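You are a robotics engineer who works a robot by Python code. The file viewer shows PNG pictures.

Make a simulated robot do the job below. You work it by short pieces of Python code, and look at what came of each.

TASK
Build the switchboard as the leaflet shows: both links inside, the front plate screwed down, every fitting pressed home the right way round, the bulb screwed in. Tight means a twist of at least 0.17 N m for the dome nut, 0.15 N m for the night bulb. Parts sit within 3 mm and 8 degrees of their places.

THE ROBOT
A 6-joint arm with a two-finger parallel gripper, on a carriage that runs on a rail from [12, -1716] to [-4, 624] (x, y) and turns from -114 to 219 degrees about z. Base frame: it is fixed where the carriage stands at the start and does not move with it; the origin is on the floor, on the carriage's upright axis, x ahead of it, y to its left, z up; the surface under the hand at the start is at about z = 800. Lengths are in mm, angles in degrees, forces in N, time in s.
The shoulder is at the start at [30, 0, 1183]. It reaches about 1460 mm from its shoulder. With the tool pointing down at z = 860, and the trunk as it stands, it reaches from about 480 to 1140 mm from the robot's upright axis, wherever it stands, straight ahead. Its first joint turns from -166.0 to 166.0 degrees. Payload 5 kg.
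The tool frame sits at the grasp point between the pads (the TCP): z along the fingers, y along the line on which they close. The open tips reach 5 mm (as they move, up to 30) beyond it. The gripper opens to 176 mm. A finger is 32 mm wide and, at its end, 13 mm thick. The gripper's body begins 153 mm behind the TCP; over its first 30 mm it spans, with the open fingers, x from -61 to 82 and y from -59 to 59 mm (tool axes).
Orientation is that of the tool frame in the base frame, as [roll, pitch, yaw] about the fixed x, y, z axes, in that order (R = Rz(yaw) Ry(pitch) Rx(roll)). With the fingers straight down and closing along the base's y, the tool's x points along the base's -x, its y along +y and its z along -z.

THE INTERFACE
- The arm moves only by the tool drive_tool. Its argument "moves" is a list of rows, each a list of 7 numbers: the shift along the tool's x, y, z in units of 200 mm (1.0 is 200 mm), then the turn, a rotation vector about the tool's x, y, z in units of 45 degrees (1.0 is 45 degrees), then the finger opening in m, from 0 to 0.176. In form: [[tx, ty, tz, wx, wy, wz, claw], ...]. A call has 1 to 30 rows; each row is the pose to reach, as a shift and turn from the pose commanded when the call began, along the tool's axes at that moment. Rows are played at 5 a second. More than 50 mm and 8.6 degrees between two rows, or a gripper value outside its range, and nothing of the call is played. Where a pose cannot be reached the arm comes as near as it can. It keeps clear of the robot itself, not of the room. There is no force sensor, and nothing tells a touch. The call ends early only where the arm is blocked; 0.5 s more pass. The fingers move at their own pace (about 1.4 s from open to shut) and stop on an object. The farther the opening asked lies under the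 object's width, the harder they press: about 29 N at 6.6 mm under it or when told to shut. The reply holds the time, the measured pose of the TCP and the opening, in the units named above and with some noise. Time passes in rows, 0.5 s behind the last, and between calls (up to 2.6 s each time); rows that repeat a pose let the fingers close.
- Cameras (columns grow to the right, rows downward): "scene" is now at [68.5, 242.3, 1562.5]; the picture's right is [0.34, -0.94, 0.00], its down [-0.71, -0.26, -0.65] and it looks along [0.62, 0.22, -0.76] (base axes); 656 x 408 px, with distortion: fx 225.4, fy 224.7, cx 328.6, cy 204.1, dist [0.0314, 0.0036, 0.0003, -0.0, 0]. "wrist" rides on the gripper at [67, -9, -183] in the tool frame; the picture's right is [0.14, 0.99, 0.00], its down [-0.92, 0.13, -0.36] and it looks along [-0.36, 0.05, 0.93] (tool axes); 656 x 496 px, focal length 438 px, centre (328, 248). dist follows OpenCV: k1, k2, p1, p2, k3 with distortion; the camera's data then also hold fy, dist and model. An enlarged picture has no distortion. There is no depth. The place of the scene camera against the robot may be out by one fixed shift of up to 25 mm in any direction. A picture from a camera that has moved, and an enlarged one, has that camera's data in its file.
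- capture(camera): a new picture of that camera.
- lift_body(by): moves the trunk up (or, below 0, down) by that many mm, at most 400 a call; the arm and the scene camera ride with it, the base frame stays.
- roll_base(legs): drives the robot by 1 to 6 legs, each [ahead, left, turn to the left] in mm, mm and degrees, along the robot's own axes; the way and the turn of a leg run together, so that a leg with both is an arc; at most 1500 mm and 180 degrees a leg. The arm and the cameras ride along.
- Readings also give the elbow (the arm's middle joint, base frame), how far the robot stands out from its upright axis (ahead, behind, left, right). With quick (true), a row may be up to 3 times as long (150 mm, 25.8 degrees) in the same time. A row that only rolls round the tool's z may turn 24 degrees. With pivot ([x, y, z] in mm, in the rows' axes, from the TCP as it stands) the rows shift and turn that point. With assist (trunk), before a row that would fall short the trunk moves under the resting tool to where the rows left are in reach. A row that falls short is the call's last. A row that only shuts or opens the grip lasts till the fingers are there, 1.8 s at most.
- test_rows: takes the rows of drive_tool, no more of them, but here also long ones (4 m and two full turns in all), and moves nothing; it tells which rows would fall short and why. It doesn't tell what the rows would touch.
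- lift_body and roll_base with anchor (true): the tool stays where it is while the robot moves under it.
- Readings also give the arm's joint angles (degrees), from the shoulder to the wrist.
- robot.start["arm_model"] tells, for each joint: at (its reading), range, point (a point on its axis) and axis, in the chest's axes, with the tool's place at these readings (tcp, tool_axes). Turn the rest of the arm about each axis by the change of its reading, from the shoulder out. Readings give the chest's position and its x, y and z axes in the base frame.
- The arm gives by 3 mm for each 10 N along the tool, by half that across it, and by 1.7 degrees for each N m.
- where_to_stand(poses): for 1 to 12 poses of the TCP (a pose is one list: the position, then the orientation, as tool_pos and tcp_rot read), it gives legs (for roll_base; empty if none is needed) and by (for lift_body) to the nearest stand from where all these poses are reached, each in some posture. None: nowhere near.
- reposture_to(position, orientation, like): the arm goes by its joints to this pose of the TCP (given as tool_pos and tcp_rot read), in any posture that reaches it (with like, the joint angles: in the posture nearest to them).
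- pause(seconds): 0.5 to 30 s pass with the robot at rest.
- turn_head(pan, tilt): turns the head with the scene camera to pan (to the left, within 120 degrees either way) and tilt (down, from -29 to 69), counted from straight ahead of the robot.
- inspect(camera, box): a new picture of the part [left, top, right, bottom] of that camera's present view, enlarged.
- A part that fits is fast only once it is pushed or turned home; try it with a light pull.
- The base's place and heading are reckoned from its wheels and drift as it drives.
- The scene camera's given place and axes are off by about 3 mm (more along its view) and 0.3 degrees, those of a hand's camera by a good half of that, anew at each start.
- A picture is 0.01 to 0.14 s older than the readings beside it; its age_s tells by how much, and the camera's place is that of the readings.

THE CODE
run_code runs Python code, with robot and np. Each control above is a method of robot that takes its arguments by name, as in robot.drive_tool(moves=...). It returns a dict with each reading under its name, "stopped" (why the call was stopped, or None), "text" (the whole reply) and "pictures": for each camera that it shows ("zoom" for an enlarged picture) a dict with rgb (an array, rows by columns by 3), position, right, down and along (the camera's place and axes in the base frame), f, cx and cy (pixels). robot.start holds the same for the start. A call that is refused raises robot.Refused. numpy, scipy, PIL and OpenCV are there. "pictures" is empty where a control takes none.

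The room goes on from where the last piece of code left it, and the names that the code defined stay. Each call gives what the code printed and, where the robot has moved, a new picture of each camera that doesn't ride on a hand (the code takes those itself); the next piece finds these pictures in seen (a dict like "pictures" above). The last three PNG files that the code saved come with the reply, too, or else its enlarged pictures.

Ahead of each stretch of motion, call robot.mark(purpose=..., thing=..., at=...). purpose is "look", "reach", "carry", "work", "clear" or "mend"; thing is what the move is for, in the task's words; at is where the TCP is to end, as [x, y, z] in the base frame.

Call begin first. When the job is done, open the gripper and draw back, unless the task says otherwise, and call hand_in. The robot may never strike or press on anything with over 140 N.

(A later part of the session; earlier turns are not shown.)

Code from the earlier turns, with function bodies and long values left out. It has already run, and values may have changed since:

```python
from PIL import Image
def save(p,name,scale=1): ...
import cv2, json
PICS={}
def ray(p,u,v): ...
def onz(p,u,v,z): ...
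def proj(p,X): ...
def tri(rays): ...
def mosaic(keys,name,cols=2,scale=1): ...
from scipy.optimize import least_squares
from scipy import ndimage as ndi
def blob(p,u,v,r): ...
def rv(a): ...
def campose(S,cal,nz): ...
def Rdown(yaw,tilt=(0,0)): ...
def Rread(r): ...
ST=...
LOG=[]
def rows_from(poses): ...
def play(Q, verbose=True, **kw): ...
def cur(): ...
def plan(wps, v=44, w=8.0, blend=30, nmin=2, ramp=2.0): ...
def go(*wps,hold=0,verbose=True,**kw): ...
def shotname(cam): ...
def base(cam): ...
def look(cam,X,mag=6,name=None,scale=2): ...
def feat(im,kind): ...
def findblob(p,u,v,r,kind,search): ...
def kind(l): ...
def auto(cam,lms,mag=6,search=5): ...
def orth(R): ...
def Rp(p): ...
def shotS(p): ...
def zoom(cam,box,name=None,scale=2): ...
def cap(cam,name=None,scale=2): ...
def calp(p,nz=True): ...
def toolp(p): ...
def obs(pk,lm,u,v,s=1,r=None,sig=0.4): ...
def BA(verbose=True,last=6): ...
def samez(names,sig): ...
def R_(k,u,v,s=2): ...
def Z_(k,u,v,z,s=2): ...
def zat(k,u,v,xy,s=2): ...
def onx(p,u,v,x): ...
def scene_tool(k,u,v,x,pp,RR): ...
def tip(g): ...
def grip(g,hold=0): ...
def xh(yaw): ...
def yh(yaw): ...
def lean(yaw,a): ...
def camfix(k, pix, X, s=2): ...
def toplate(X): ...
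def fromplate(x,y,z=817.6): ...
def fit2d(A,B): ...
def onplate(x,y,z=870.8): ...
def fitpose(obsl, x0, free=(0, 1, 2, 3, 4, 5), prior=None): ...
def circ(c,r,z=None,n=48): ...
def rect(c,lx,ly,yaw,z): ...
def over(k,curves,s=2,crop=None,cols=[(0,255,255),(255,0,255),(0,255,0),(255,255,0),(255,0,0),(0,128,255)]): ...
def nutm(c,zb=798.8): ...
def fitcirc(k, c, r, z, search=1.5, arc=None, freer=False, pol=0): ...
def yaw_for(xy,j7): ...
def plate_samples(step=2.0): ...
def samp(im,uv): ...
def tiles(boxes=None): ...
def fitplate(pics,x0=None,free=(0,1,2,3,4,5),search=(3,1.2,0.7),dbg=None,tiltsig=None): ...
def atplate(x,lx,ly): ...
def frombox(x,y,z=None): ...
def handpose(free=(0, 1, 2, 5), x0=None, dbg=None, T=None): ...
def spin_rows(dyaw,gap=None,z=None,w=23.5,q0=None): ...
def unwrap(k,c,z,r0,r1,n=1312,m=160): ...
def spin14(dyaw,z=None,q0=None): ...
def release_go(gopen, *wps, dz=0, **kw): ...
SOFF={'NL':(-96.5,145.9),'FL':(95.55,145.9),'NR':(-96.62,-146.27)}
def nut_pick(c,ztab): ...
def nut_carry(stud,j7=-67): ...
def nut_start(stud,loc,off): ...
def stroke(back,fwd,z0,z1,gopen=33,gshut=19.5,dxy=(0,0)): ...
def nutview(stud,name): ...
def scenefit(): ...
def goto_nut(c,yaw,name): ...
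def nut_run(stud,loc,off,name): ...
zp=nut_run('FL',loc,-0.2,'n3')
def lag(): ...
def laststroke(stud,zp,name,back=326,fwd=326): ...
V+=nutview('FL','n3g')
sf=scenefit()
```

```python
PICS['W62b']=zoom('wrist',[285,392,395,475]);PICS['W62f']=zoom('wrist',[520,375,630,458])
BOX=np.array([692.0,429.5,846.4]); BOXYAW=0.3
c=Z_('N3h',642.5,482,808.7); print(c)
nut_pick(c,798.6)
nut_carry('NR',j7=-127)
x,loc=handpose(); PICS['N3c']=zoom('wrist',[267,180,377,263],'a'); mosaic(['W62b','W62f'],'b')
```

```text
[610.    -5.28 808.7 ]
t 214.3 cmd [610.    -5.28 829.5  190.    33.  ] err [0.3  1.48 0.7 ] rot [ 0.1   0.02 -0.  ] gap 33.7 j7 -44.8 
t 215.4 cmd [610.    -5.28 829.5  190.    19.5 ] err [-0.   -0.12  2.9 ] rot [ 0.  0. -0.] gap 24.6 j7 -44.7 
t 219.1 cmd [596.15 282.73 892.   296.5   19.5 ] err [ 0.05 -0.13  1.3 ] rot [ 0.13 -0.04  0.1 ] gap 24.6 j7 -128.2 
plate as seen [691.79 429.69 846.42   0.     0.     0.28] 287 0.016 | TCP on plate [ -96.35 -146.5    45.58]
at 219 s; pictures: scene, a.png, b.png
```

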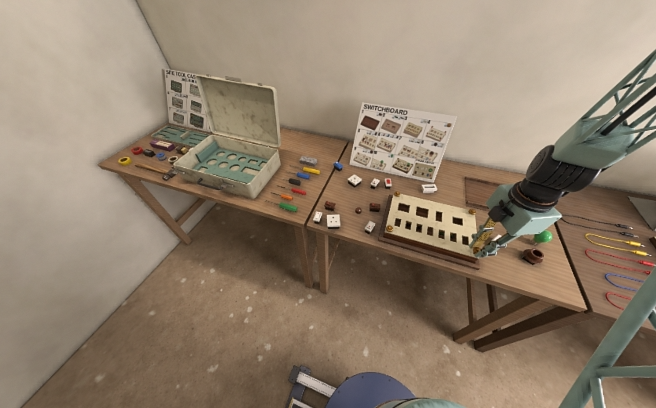

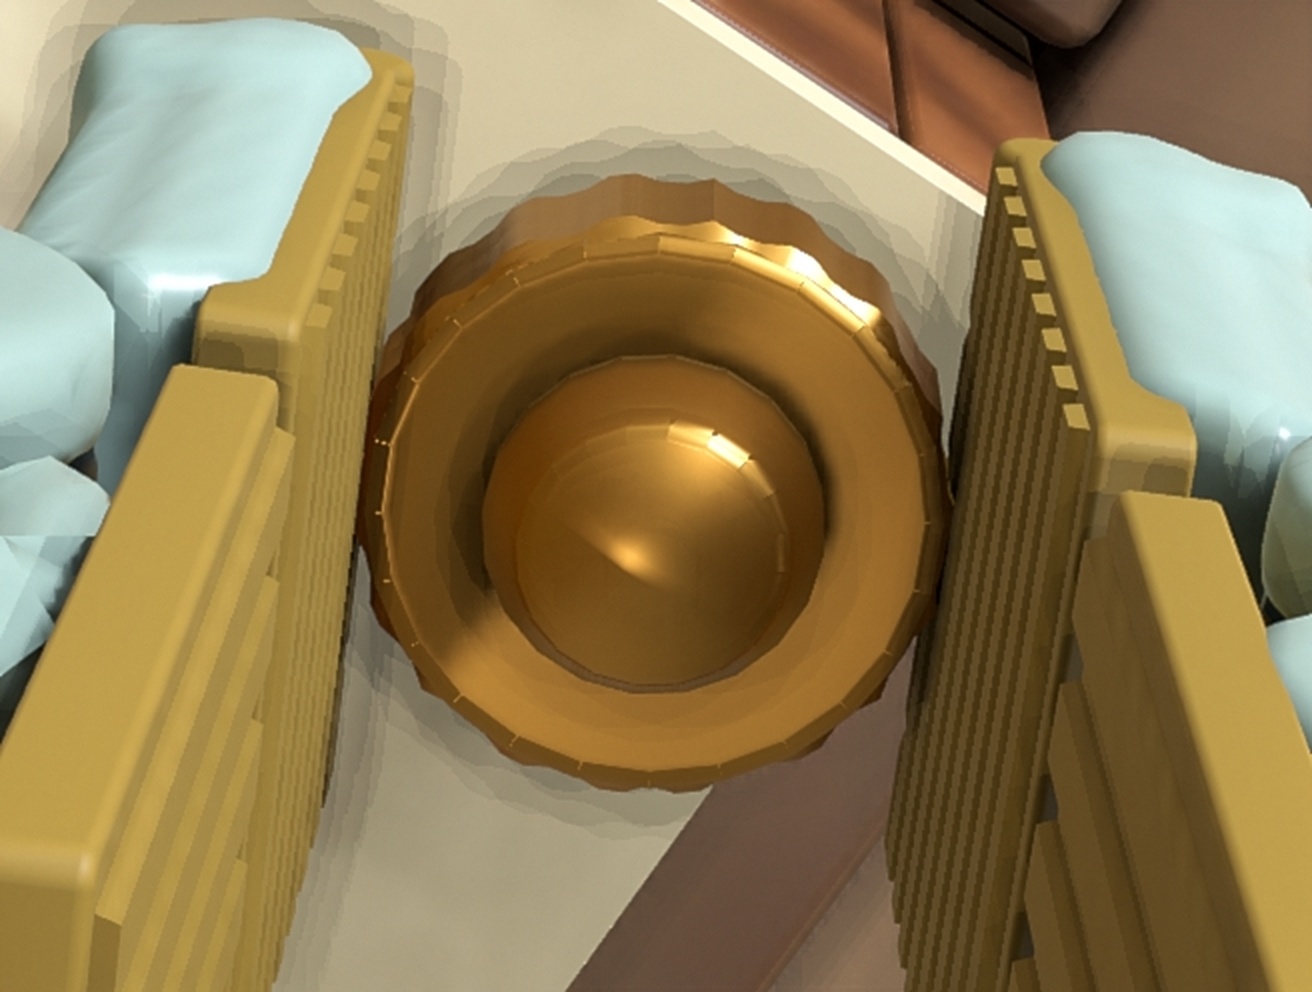

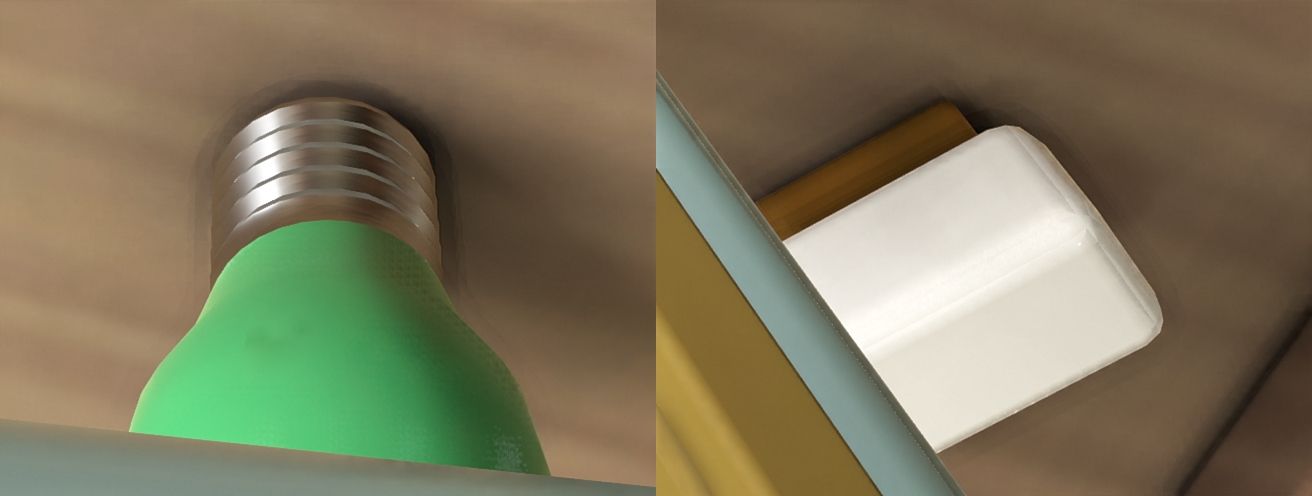

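```python
def nut_start(stud,loc,off,first=290):
    tgt=np.array(SOFF[stud])-0.6*off*xh(ST['yaw']-BOXYAW)[:2]; d=rv([0,0,BOXYAW])@[*(tgt-loc[:2]),0]
    zp=ST['p'][2]-loc[2]; p=ST['p']+d
    robot.mark(purpose='work',thing='dome nut',at=[p[0],p[1],zp+31])
    Q=plan([[p[0],p[1],zp+41],[p[0],p[1],zp+34.6]],v=4,blend=1)
    q=Q[-1].copy(); q[:2]+=0.6*off*xh(ST['yaw'])[:2]; q[3]-=7; q[2]-=0.1
    play(np.vstack([Q,q,spin14(7-first,zp+33.5,q)]))
V=[]; nut_start('NR',loc,0.25); x,loc=handpose(); V+=nutview('NR','n4a'); mosaic(V,'a')
assert loc[2]<36.3 and 22.5<LOG[-1]['gap']<25.3
zp=846.5; d=np.clip((rv([0,0,BOXYAW])@[*(np.array(SOFF['NR'])-loc[:2]),0])[:2]*0.5,-0.5,0.5)
for n,(a,b) in zip('bcd',[(33.9,32.6),(32.8,31.5),(31.8,30.6)]):
    stroke(315,315,zp+a,zp+b,dxy=d); d=(0,0); x,loc=handpose(); V+=nutview('NR','n4'+n); mosaic(V[-6:],'b')
    assert loc[2]<b+1.6 and 22.5<LOG[-1]['gap']<25.3
s=scenefit()[0]; print('before',s,s[5]-ST['fit'][5])
```

```text
t 223.8 cmd [595.87 282.95 879.92   6.5   19.5 ] err [ 0.13 -0.35  3.48] rot [-0.01  0.1  -0.1 ] gap 24.2 j7 162.7 
plate as seen [691.22 430.12 845.18   0.     0.     0.52] 225 0.035 | TCP on plate [ -96.66 -146.3    34.74]
t 232.8 cmd [595.89 282.97 879.1    6.5   19.5 ] err [-0.69 -0.07  1.6 ] rot [-0.04  0.4  -0.2 ] gap 23.0 j7 162.5 
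plate as seen [691.63 429.98 846.05   0.     0.     0.43] 220 0.04 | TCP on plate [ -96.83 -146.29   33.05]
t 241.8 cmd [595.89 282.97 878.     6.5   19.5 ] err [ 0.61 -0.27  1.4 ] rot [-0.11  0.09 -0.2 ] gap 23.0 j7 162.5 
plate as seen [691.08 429.91 845.61   0.     0.     0.42] 221 0.021 | TCP on plate [ -96.27 -146.24   32.39]
t 250.8 cmd [595.89 282.97 877.1    6.5   19.5 ] err [0.11 0.23 1.3 ] rot [ 0.21 -0.08 -0.1 ] gap 23.0 j7 161.5 
plate as seen [690.91 429.77 845.98   0.     0.     0.36] 223 0.02 | TCP on plate [ -95.94 -146.21   31.12]
before [691.83 429.27 846.69   0.     0.     0.27] -0.08708241383237214
at 251 s; pictures: scene, a.png, b.png
```

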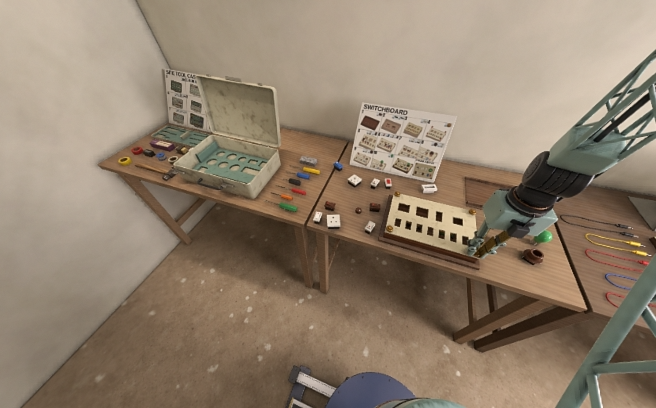

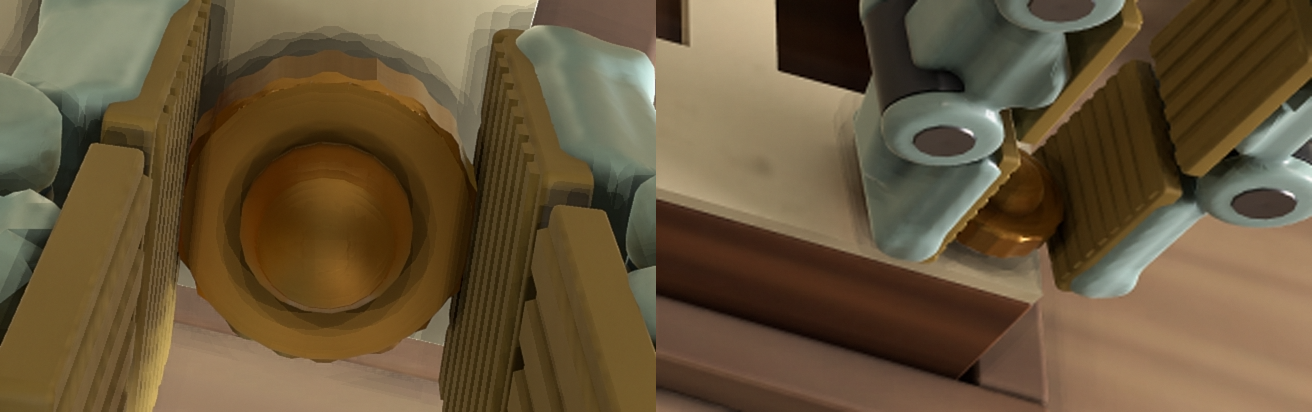

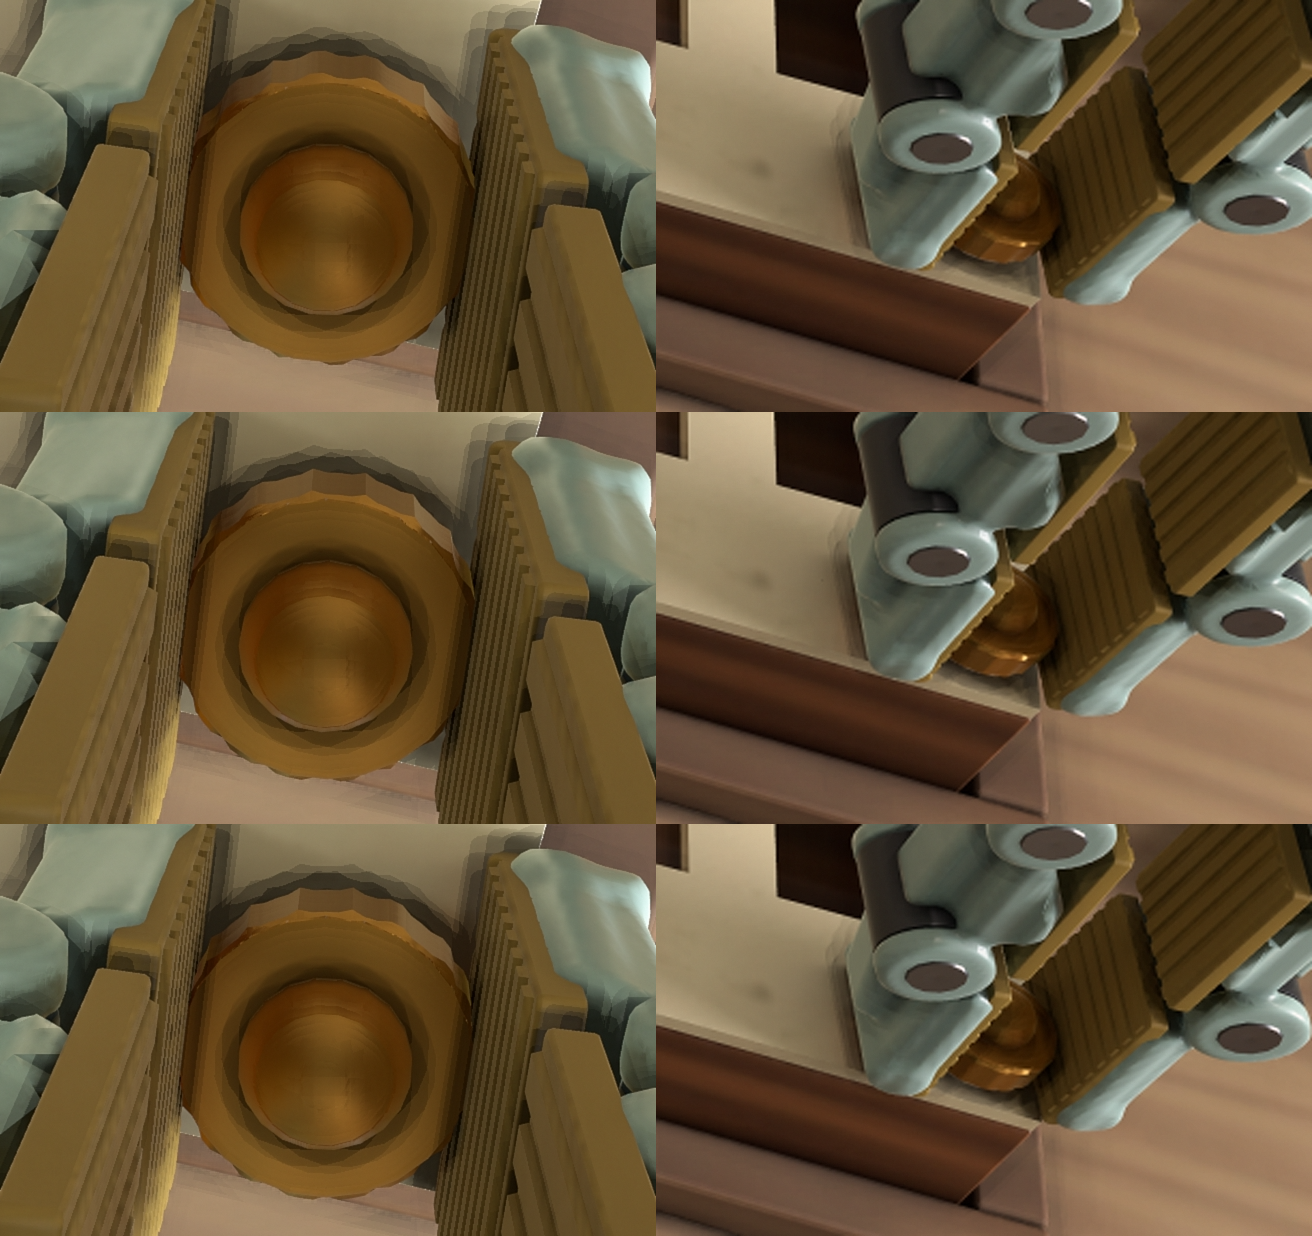

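```python
stroke(315,315,zp+31.2,zp+30.6,gshut=16); V=nutview('NR','n4e'); mosaic(V,'a'); lag()
```

```text
t 259.8 cmd [595.89 282.97 877.1    6.5   16.  ] err [0.31 0.23 1.  ] rot [ 0.11 -0.09  0.7 ] gap 23.0 j7 160.8 
plate as seen [692.76 428.6  846.19   0.     0.    -0.35] 217 0.018 | TCP on plate [ -95.98 -146.22   30.91]
scene [692.07 429.3  846.68   0.     0.     0.3 ] lag 0.65
at 260 s; pictures: scene, a.png
```

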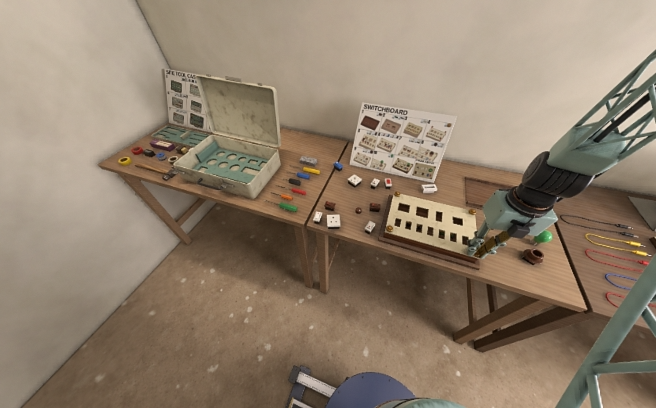

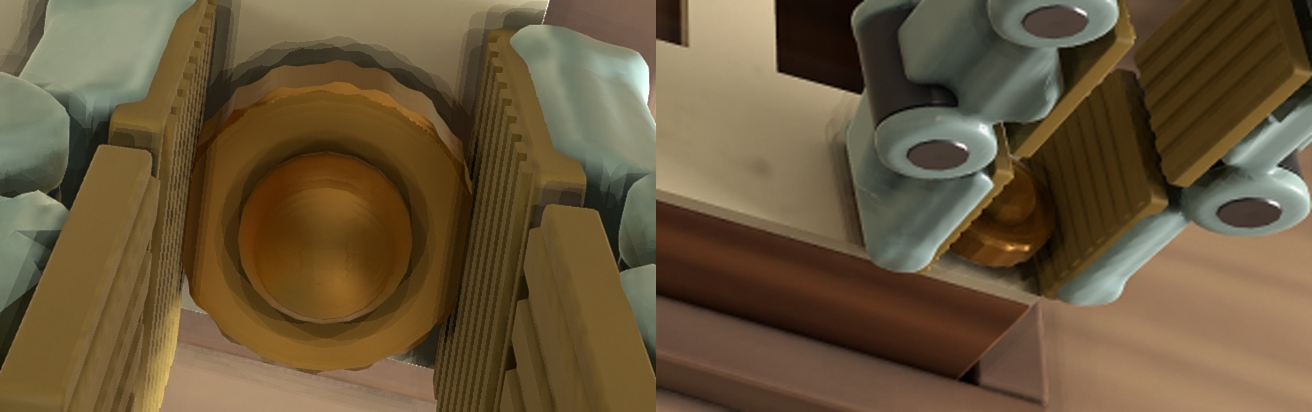

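```python
SW0={'br1':(658,832),'br2':(717,648),'w1':(864,684),'w2':(576,858),'w3':(606,648),'blue':(920,884),'ind':(886,624),'reg':(847,776),'sock':(579,792),'knob':(672,708),'fb':(921,441)}
for k,c in SW0.items(): PICS['S70'+k]=look('scene',[*c,820],24)
mosaic(['S70'+k for k in ('br1','br2','w1','w2')],'a');mosaic(['S70'+k for k in ('w3','blue','ind','knob')],'b');mosaic(['S70'+k for k in ('reg','sock','fb')],'c')
```

```text
at 260 s; pictures: a.png, b.png, c.png
```

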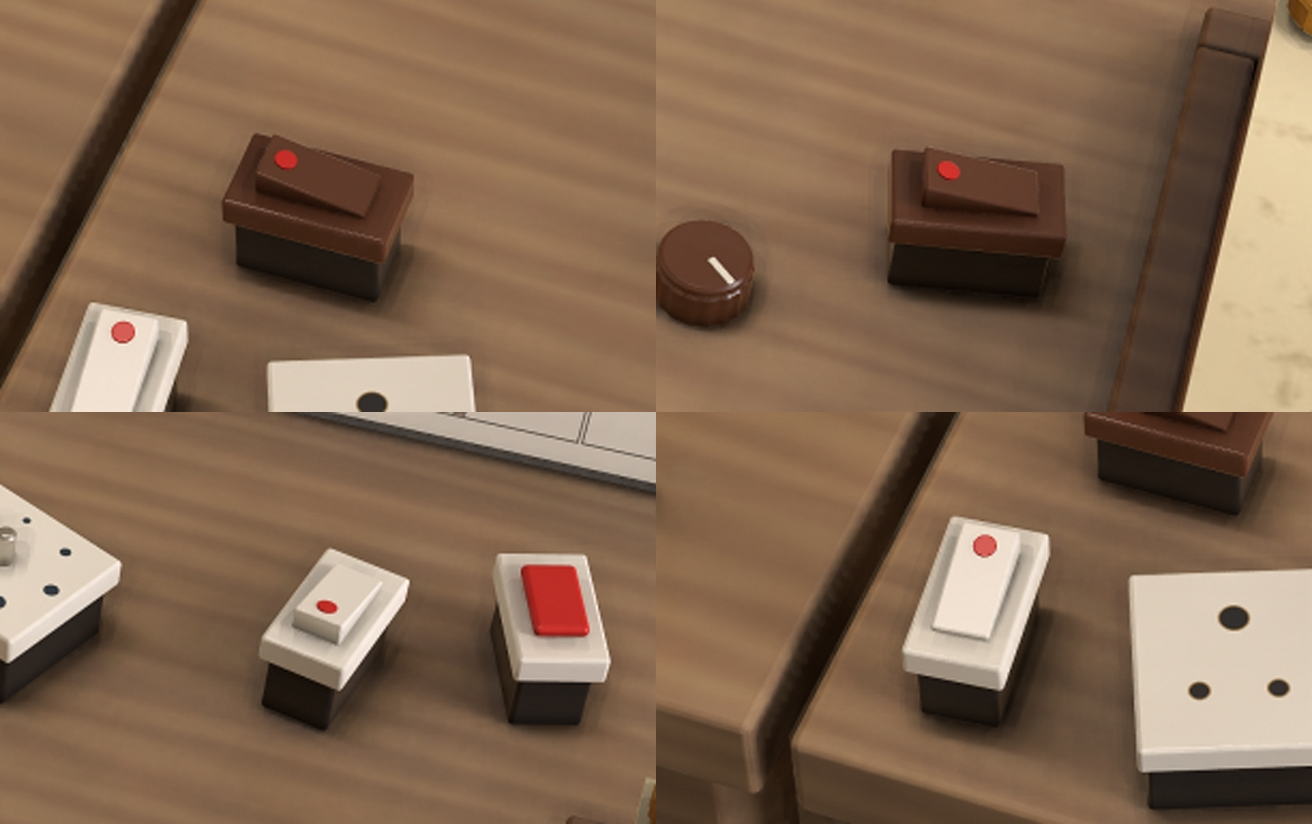

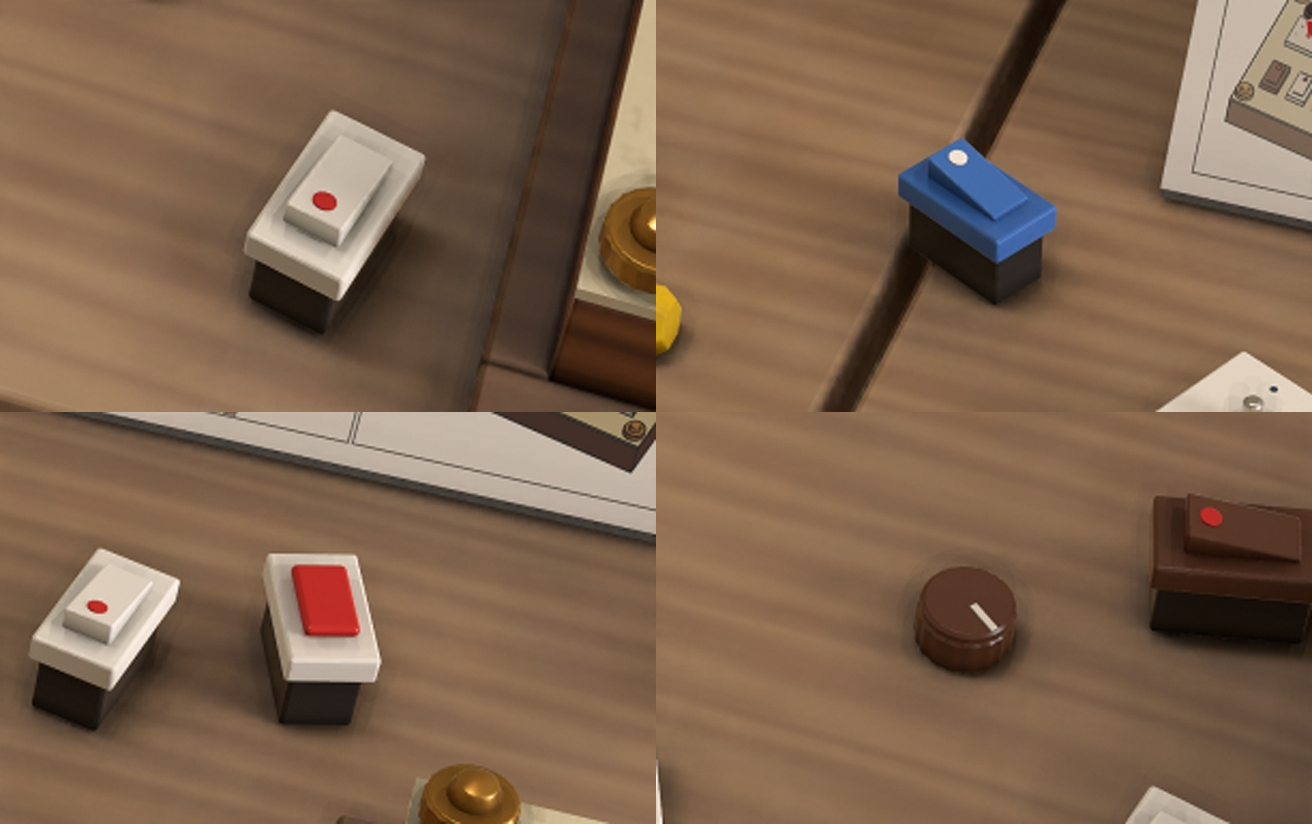

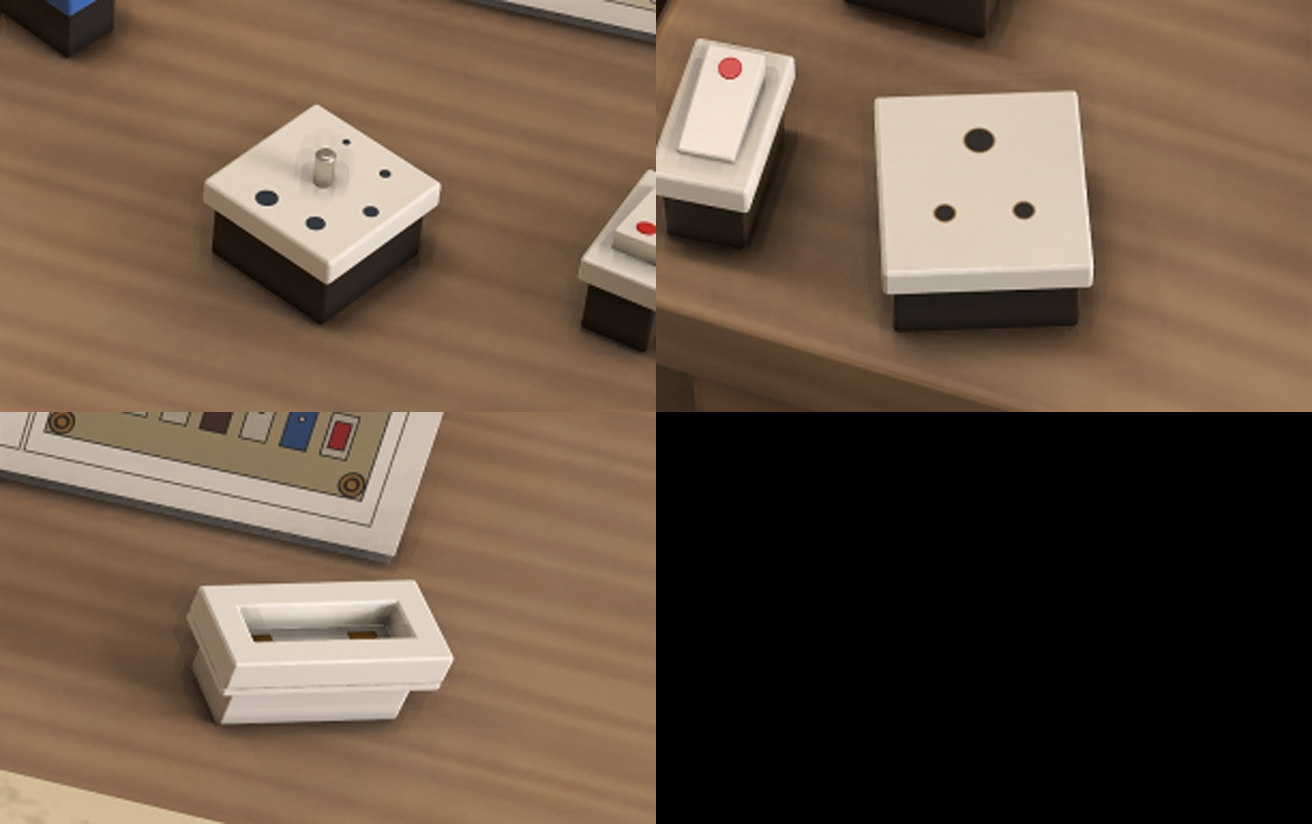

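```python
TOP={'br1':[(255,133),(414,174),(386,242),(223,200)],'br2':[(236,149),(408,164),(410,236),(233,219)],'w1':[(331,136),(410,166),(339,257),(260,225)],'w2':[(296,104),(395,122),(348,259),(246,240)],
'w3':[(331,109),(427,154),(340,283),(243,235)],'blue':[(299,137),(401,206),(343,246),(242,176)],'ind':[(268,142),(360,142),(382,248),(285,249)],'reg':[(317,104),(442,185),(328,266),(204,182)],'sock':[(219,98),(421,91),(438,266),(228,272)],'fb':[(201,174),(416,168),(454,242),(234,249)]}
def rectfit(X):
    c=X.mean(0); a=((X[1]-X[0])+(X[2]-X[3]))/2; b=((X[0]-X[3])+(X[1]-X[2]))/2
    la,lb=np.linalg.norm(a),np.linalg.norm(b); ha=np.degrees(np.arctan2(a[1],a[0])); hb=np.degrees(np.arctan2(b[1],b[0]))
    return c,round(la,2),round(ha,1),round(lb,2),round(hb,1)
for k,P in TOP.items(): print(k,rectfit(np.array([Z_('S70'+k,u,v,826.8,1) for u,v in P])))
for k,top,fb,bb in [('w1',(339,257),(338,278),(325,317)),('ind',(285,249),(284,270),(283,312)),('w3',(340,283),(338,301),(326,335)),('reg',(328,266),(327,286),(321,325)),('sock',(228,272),(228,292),(238,331)),('fb',(234,249),(226,283),(222,312))]:
    X=Z_('S70'+k,*top,826.8,1); print(k,'flange bottom',zat('S70'+k,*fb,X,1),'body foot',Z_('S70'+k,*bb,798.7,1),X)
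# flange top by triangulation with the first wrist view
print(tri([R_('W1_3',398,309,1),R_('S70w3',331,109,1)]),tri([R_('W1_3',476,178,1),R_('S70w3',243,235,1)]))
print(tri([R_('W1_7',930-656,795-496,1),R_('S70w1',331,136,1)]),tri([R_('W1_7',804-656,811-496,1),R_('S70ind',268,142,1)]))
print('fb',tri([R_('W1_6',410,797-496,1),R_('S70fb',201,174,1)]),tri([R_('W1_6',260,825-496,1),R_('S70fb',416,168,1)]))
```

```text
br1 (array([655.58, 834.4 , 826.8 ]), np.float64(44.3), np.float64(-89.0), np.float64(24.64), np.float64(1.2))
br2 (array([714.13, 651.14, 826.8 ]), np.float64(44.84), np.float64(-77.1), np.float64(24.53), np.float64(11.9))
w1 (array([859.63, 683.61, 826.8 ]), np.float64(24.48), np.float64(-101.7), np.float64(45.08), np.float64(-14.2))
w2 (array([578.66, 860.76, 826.8 ]), np.float64(25.93), np.float64(-83.1), np.float64(44.51), np.float64(6.0))
w3 (array([603.3 , 647.67, 826.8 ]), np.float64(25.56), np.float64(-102.5), np.float64(45.43), np.float64(-14.3))
blue (array([921.86, 886.4 , 826.8 ]), np.float64(45.28), np.float64(-117.9), np.float64(26.39), np.float64(-23.8))
ind (array([881.21, 625.18, 826.8 ]), np.float64(27.01), np.float64(-69.6), np.float64(44.24), np.float64(17.2))
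reg (array([845.71, 777.95, 826.8 ]), np.float64(48.35), np.float64(-116.5), np.float64(48.86), np.float64(-26.4))
sock (array([581.45, 793.16, 826.8 ]), np.float64(50.69), np.float64(-67.8), np.float64(53.69), np.float64(22.6))
fb (array([912.11, 443.49, 826.8 ]), np.float64(61.62), np.float64(-67.7), np.float64(29.69), np.float64(22.4))
w1 flange bottom (np.float64(818.8057601574925), np.float64(0.9554975011387813)) body foot [839.49 677.83 798.7 ] [835.2  677.23 826.8 ]
ind flange bottom (np.float64(818.9438522009157), np.float64(1.2141802346901533)) body foot [859.89 627.5  798.7 ] [855.23 631.43 826.8 ]
w3 flange bottom (np.float64(819.501879107878), np.float64(0.5406212378269901)) body foot [582.56 641.29 798.7 ] [578.48 640.84 826.8 ]
reg flange bottom (np.float64(819.0083732665465), np.float64(0.39796762028709)) body foot [817.77 768.13 798.7 ] [813.06 767.27 826.8 ]
sock flange bottom (np.float64(818.5175875680012), np.float64(0.03798557716958579)) body foot [550.16 804.96 798.7 ] [547.19 806.36 826.8 ]
fb flange bottom (np.float64(814.2597464187784), np.float64(1.7192512534000883)) body foot [891.42 461.49 798.7 ] [886.58 466.38 826.8 ]
(array([628.42, 654.43, 825.97]), [0.26569727465249926, 0.2656972746524116]) (array([585.3 , 665.57, 824.65]), [0.38818986222574475, 0.38818986222568314])
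(array([883.21, 690.14, 827.61]), [0.1658364446091211, 0.16583644460911745]) (array([898.99, 644.35, 826.01]), [0.19903695268001217, 0.19903695267995586])
fb (array([914.69, 477.69, 826.73]), [0.2910576857237235, 0.2910576857237534]) (array([935.71, 421.07, 828.19]), [0.04046900682638556, 0.040469006826327605])
at 260 s; pictures: none, as the robot has not moved
```

```python
SOFF['FR']=(95.55,-146.2); BOX=np.array([691.9,429.4,846.4]); BOXYAW=0.3
s=frombox(*SOFF['FR']); p=ST['p'].copy()
robot.mark(purpose='reach',thing='dome nut',at=[s[0],s[1],877.5])
release_go(36,[p[0],p[1],908,10],[s[0],s[1],908,99],[s[0],s[1],877.6,101.9],blend=20)
x,loc=handpose(); V=nutview('FR','n1x'); mosaic(V,'a')
```

```text
t 263.7 cmd [788.21 283.7  877.6  101.9   36.  ] err [0.39 0.3  0.3 ] rot [0.08 0.12 0.3 ] gap 36.5 j7 69.4 
plate as seen [693.11 429.83 846.26   0.     0.    -0.09] 164 0.015 | TCP on plate [  95.34 -145.97   31.34]
at 264 s; pictures: scene, a.png
```

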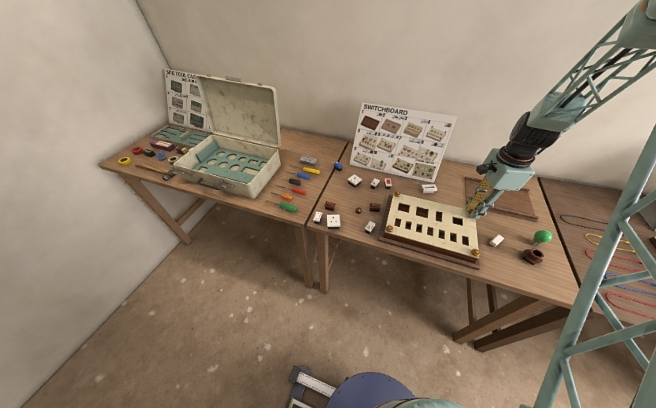

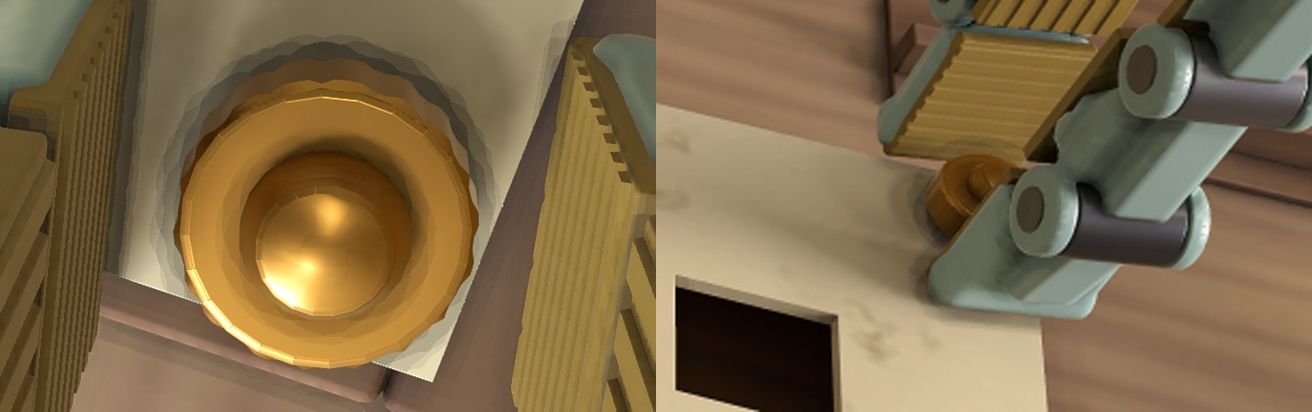

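```python
robot.mark(purpose='work',thing='dome nut',at=[s[0],s[1],877.5])
q=cur(); q[4]=16
play(np.vstack([q,spin14(-35,877.4,q)])); V+=nutview('FR','n1y'); mosaic(V,'a'); l1=lag()
```

```text
t 266.0 cmd [788.21 283.7  877.4   66.9   16.  ] err [ 0.49 -0.8   0.6 ] rot [0.08 0.18 0.2 ] gap 24.8 j7 104.6 
plate as seen [692.94 429.7  846.76   0.     0.    -0.17] 184 0.017 | TCP on plate [  95.71 -145.71   30.64]
scene [692.21 429.01 846.62   0.     0.     0.08] lag 0.25
at 266 s; pictures: scene, a.png
```

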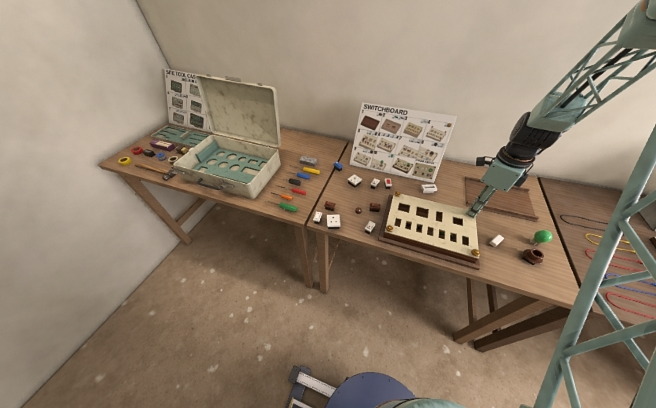

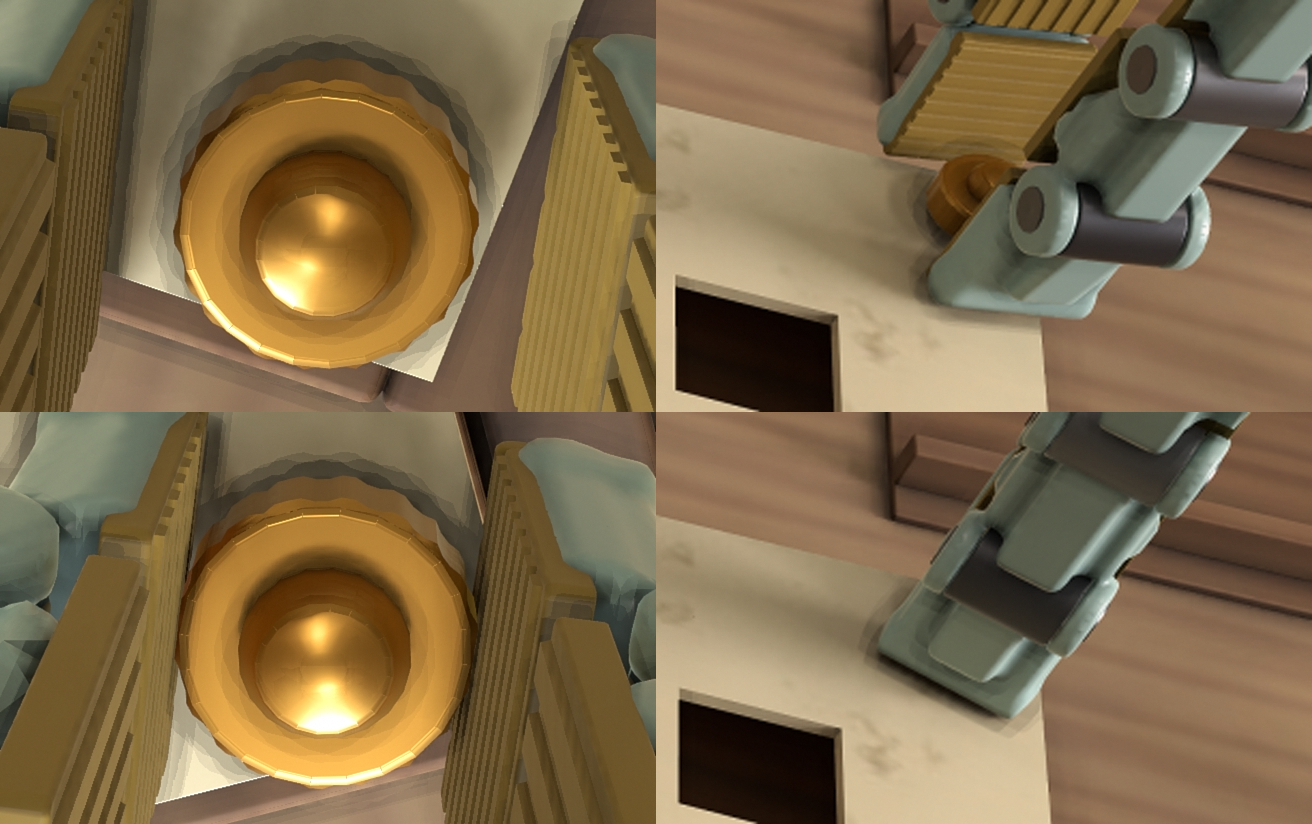

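```python
BOX=np.array([692.1,429.1,846.4]); BOXYAW=0.08
s=frombox(95.7,145.8); p=ST['p'].copy()
robot.mark(purpose='reach',thing='dome nut',at=[s[0],s[1],877.5])
release_go(36,[p[0],p[1],908,70],[s[0],s[1],908,162],[s[0],s[1],877.6,164.74],blend=20)
V=nutview('FL','n3x')
robot.mark(purpose='work',thing='dome nut',at=[s[0],s[1],877.5])
grip(18.5); V+=nutview('FL','n3y')
play(spin14(-22,877.5)); V+=nutview('FL','n3z'); mosaic(V,'a'); lag()
```

```text
t 270.1 cmd [787.6  575.03 877.6  164.74  36.  ] err [0.8  0.57 1.9 ] rot [-0.22 -0.04  0.26] gap 35.6 j7 28.7 
t 271.5 cmd [787.6  575.03 877.6  164.74  18.5 ] err [-0.4   1.27  2.1 ] rot [-0.22 -0.04 -0.04] gap 23.3 j7 29.0 
t 272.5 cmd [787.6  575.03 877.5  142.74  18.5 ] err [-0.4   0.17  1.8 ] rot [-0.22  0.04  0.26] gap 24.9 j7 50.8 
plate as seen [691.83 429.48 845.34   0.     0.    -0.24] 181 0.018 | TCP on plate [ 95.16 145.95  32.16]
scene [692.23 428.89 846.77   0.     0.     0.08] lag 0.32
at 273 s; pictures: scene, a.png
```

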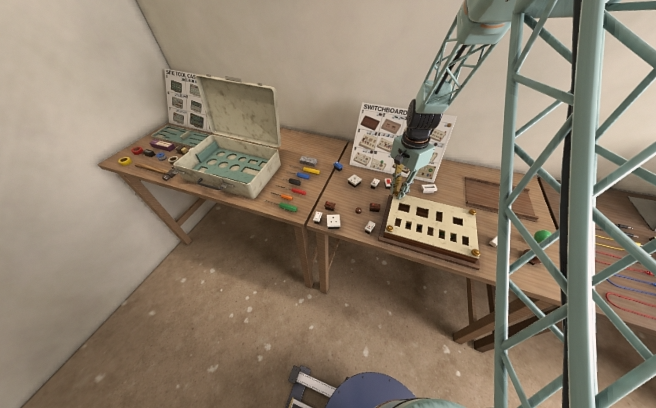

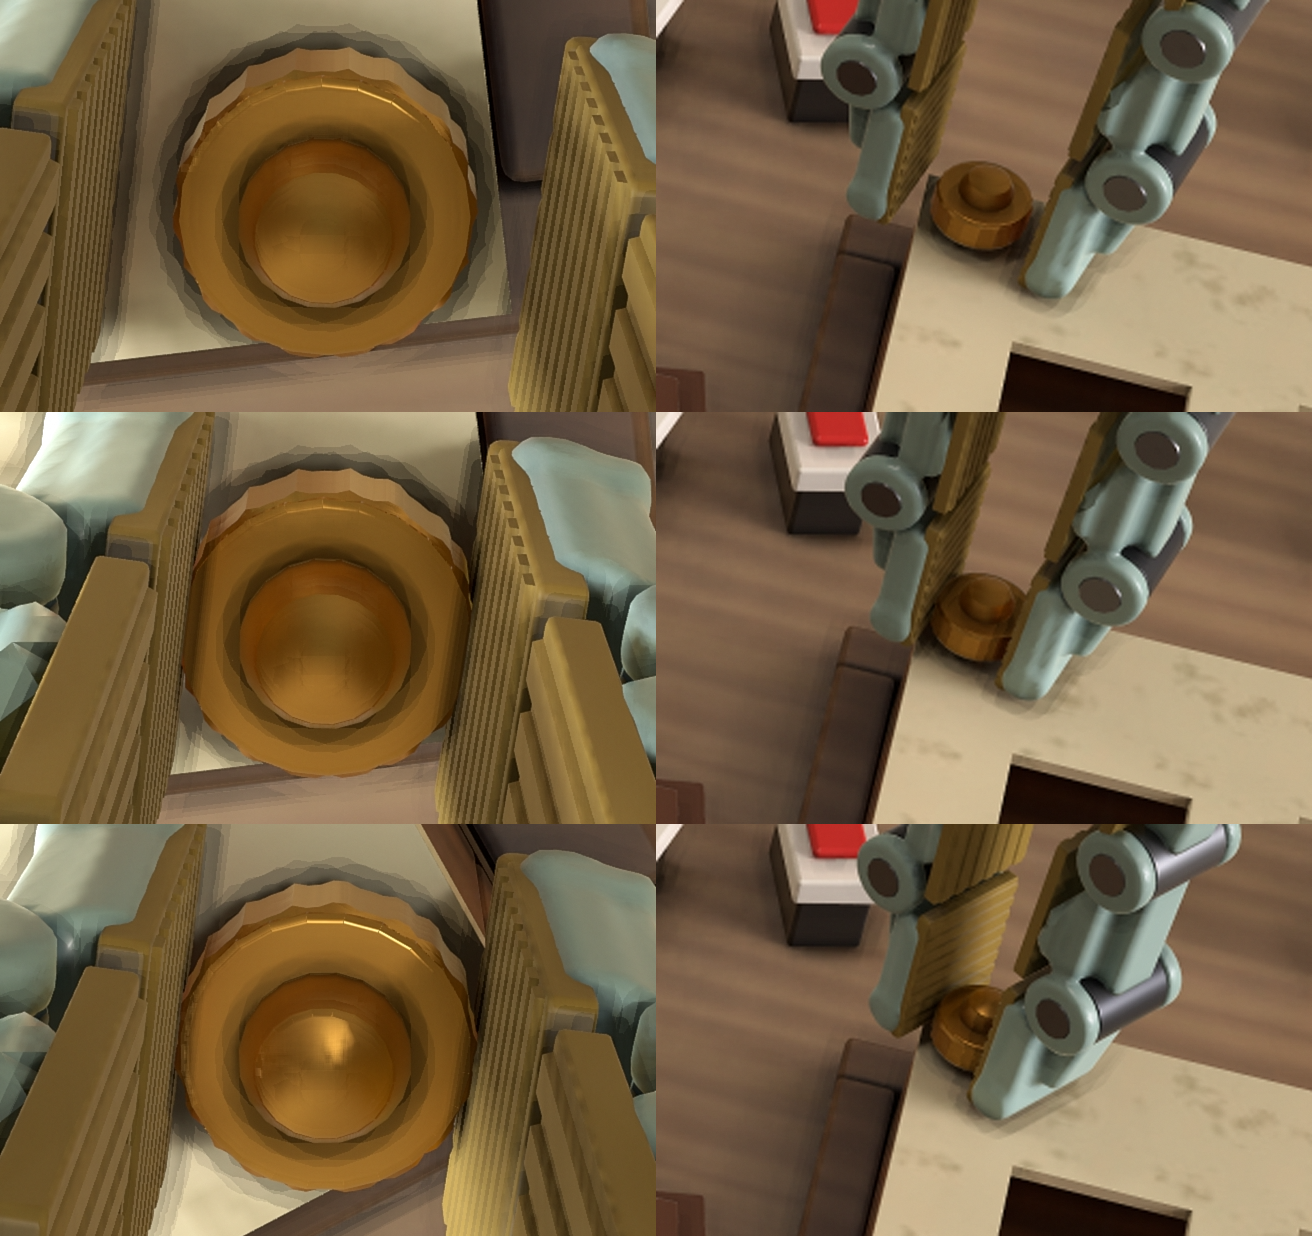

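```python
def box_edges(lx,ly,z0,z1,rad=0.25):
    # edges of a box: (p0,p1,n1,n2), pulled in a little for the rounded corners
    E=[];a,b=lx/2-rad,ly/2-rad
    for z,nz in ((z1-rad,1),(z0+rad,-1)):
        for s in (1,-1):
            E.append(((s*a,-b+2,z),(s*a,b-2,z),(s,0,0),(0,0,nz))); E.append(((-a+2,s*b,z),(a-2,s*b,z),(0,s,0),(0,0,nz)))
    return [tuple(np.array(v,float) for v in e) for e in E]
def fitbox(pics,x0,boxes,free=(0,1,2,5),search=(2.5,1.2,0.6),keep=None,dims=False,step=0.7):
    # x: centre of flange top, rx, ry, heading; boxes: (lx,ly,z0,z1) relative to it
    x=np.array(list(x0)+[0,0],float); free=list(free)+([6,7] if dims else [])
    pics=[PICS[k] if isinstance(k,str) else k for k in (pics if isinstance(pics,list) else [pics])]
    def Rm(x): return rv([x[3],x[4],0])@rv([0,0,x[5]])
    def world(x,L): return x[:3]+(L+np.sign(L)*[x[6]/2,x[7]/2,0]*(np.abs(L)>np.array([boxes[0][0],boxes[0][1],1e9])/2-0.6))@Rm(x).T
    for sr in search:
        M=[]
        for p in pics:
            q=calp(p,False); im=np.asarray(p['rgb']).astype(np.float32); H,Wd=im.shape[:2]; cl=Rm(x).T@(q['position']-x[:3]); L=[];T=[]
            for bi,bx in enumerate(boxes):
                for p0,p1,n1,n2 in box_edges(*bx):
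                    f1,f2=(cl-p0)@n1>0,(cl-p0)@n2>0
                    if f1==f2: continue
                    if bi>0 and n2[2]>0: continue
                    n=max(2,int(np.linalg.norm(p1-p0)/step))
                    for t in np.linspace(0,1,n):
                        P=p0+t*(p1-p0)
                        if bi>0:
                            h=P+(cl-P)*(boxes[0][2]-P[2])/(cl[2]-P[2])
                            if abs(h[0])<boxes[0][0]/2+0.8 and abs(h[1])<boxes[0][1]/2+0.8: continue
                        if keep is None or keep(P,bi): L.append(P);T.append((p1-p0)/np.linalg.norm(p1-p0))
            L=np.array(L);T=np.array(T); W=world(x,L); uv=proj(q,W); tt=proj(q,W+T@Rm(x).T)-uv; tt/=np.linalg.norm(tt,axis=1)[:,None]; nn=np.c_[-tt[:,1],tt[:,0]]
            dep=(W-q['position'])@q['along']; ok=(uv[:,0]>5)&(uv[:,0]<Wd-5)&(uv[:,1]>5)&(uv[:,1]<H-5)
            L,uv,tt,nn,dep=L[ok],uv[ok],tt[ok],nn[ok],dep[ok]; k=q['f']/np.median(dep); ns=int(sr*k*2)+4; o=np.arange(-ns,ns+1)*0.5
            pr=np.mean([samp(im,uv[:,None]+o[None,:,None]*nn[:,None]+a*tt[:,None]) for a in(-3,-1.5,0,1.5,3)],0)
            g=np.linalg.norm(ndi.gaussian_filter1d(np.sqrt(pr+1),1.5,axis=1,order=1),axis=2); j=np.argmax(g[:,3:-3],1)+3; r=np.arange(len(j))
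            a,b,c=g[r,j-1],g[r,j],g[r,j+1]; d=o[j]+0.25*np.clip((a-c)/(a-2*b+c-1e-9),-1,1); good=(b>0.08)&(j>3)&(j<2*ns-3)
            M.append((q,L[good],(uv+d[:,None]*nn)[good],nn[good],dep[good]))
        def f(a):
            y=x.copy();y[free]=a
            return np.concatenate([((proj(q,world(y,L))-uv)*nn).sum(1)*dep/q['f'] for q,L,uv,nn,dep in M if len(L)])
        r=least_squares(f,x[free],loss='cauchy',f_scale=max(0.07,sr/6)); x[free]=r.x
    im=cv2.resize(np.asarray(pics[0]['rgb']).astype(np.uint8),None,fx=2,fy=2,interpolation=cv2.INTER_CUBIC)
    for uv,e in zip(proj(M[0][0],world(x,M[0][1])),r.fun): cv2.circle(im,(int(uv[0]*2),int(uv[1]*2)),2,(0,220,0) if abs(e)<0.15 else (255,0,255),-1)
    ST['dbg']=im
    return (x if dims else x[:6]),len(r.fun),round(float(np.median(np.abs(r.fun))),3)
def dbg(name='a'): Image.fromarray(ST['dbg']).save(name+'.png')
PARTS={'br1':(655.6,834.4,91),'br2':(714.1,651.1,102.5),'w1':(859.6,683.6,166.5),'w2':(578.7,860.8,6.5),'w3':(603.3,647.7,166.5),'blue':(921.9,886.4,63),'ind':(881.2,625.2,18.5),'reg':(845.7,778,-116.5),'sock':(581.5,793.2,22.4),'fb':(912.1,443.5,-67.7)}
c=PARTS['br2']; p=ST['p'].copy()
robot.mark(purpose='reach',thing='brown switch',at=[c[0],c[1],850])
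release_go(37,[p[0],p[1],905,146,42],[c[0],c[1],905,c[2]+86,57],[c[0],c[1],876,c[2]+90,57],blend=18)
PICS['br2h']=look('wrist',[c[0],c[1],824],4.5)
print(fitbox('br2h',[c[0],c[1],826.5,0,0,c[2]],[(46,26,-7.5,0),(40,21,-28,-7.5)],free=(0,1,5),dims=True)); dbg('a'); cap('wrist','b')
```

```text
t 275.2 cmd [714.1 651.1 876.  192.5  57. ] err [ 1.7 -0.8  0.9] rot [-0.12  0.08  0.  ] gap 56.1 j7 8.1 
(array([715.05, 651.3 , 826.5 ,   0.  ,   0.  , 103.07,  -0.77,  -1.34]), 223, 0.024)
at 275 s; pictures: scene, a.png, b.png
```

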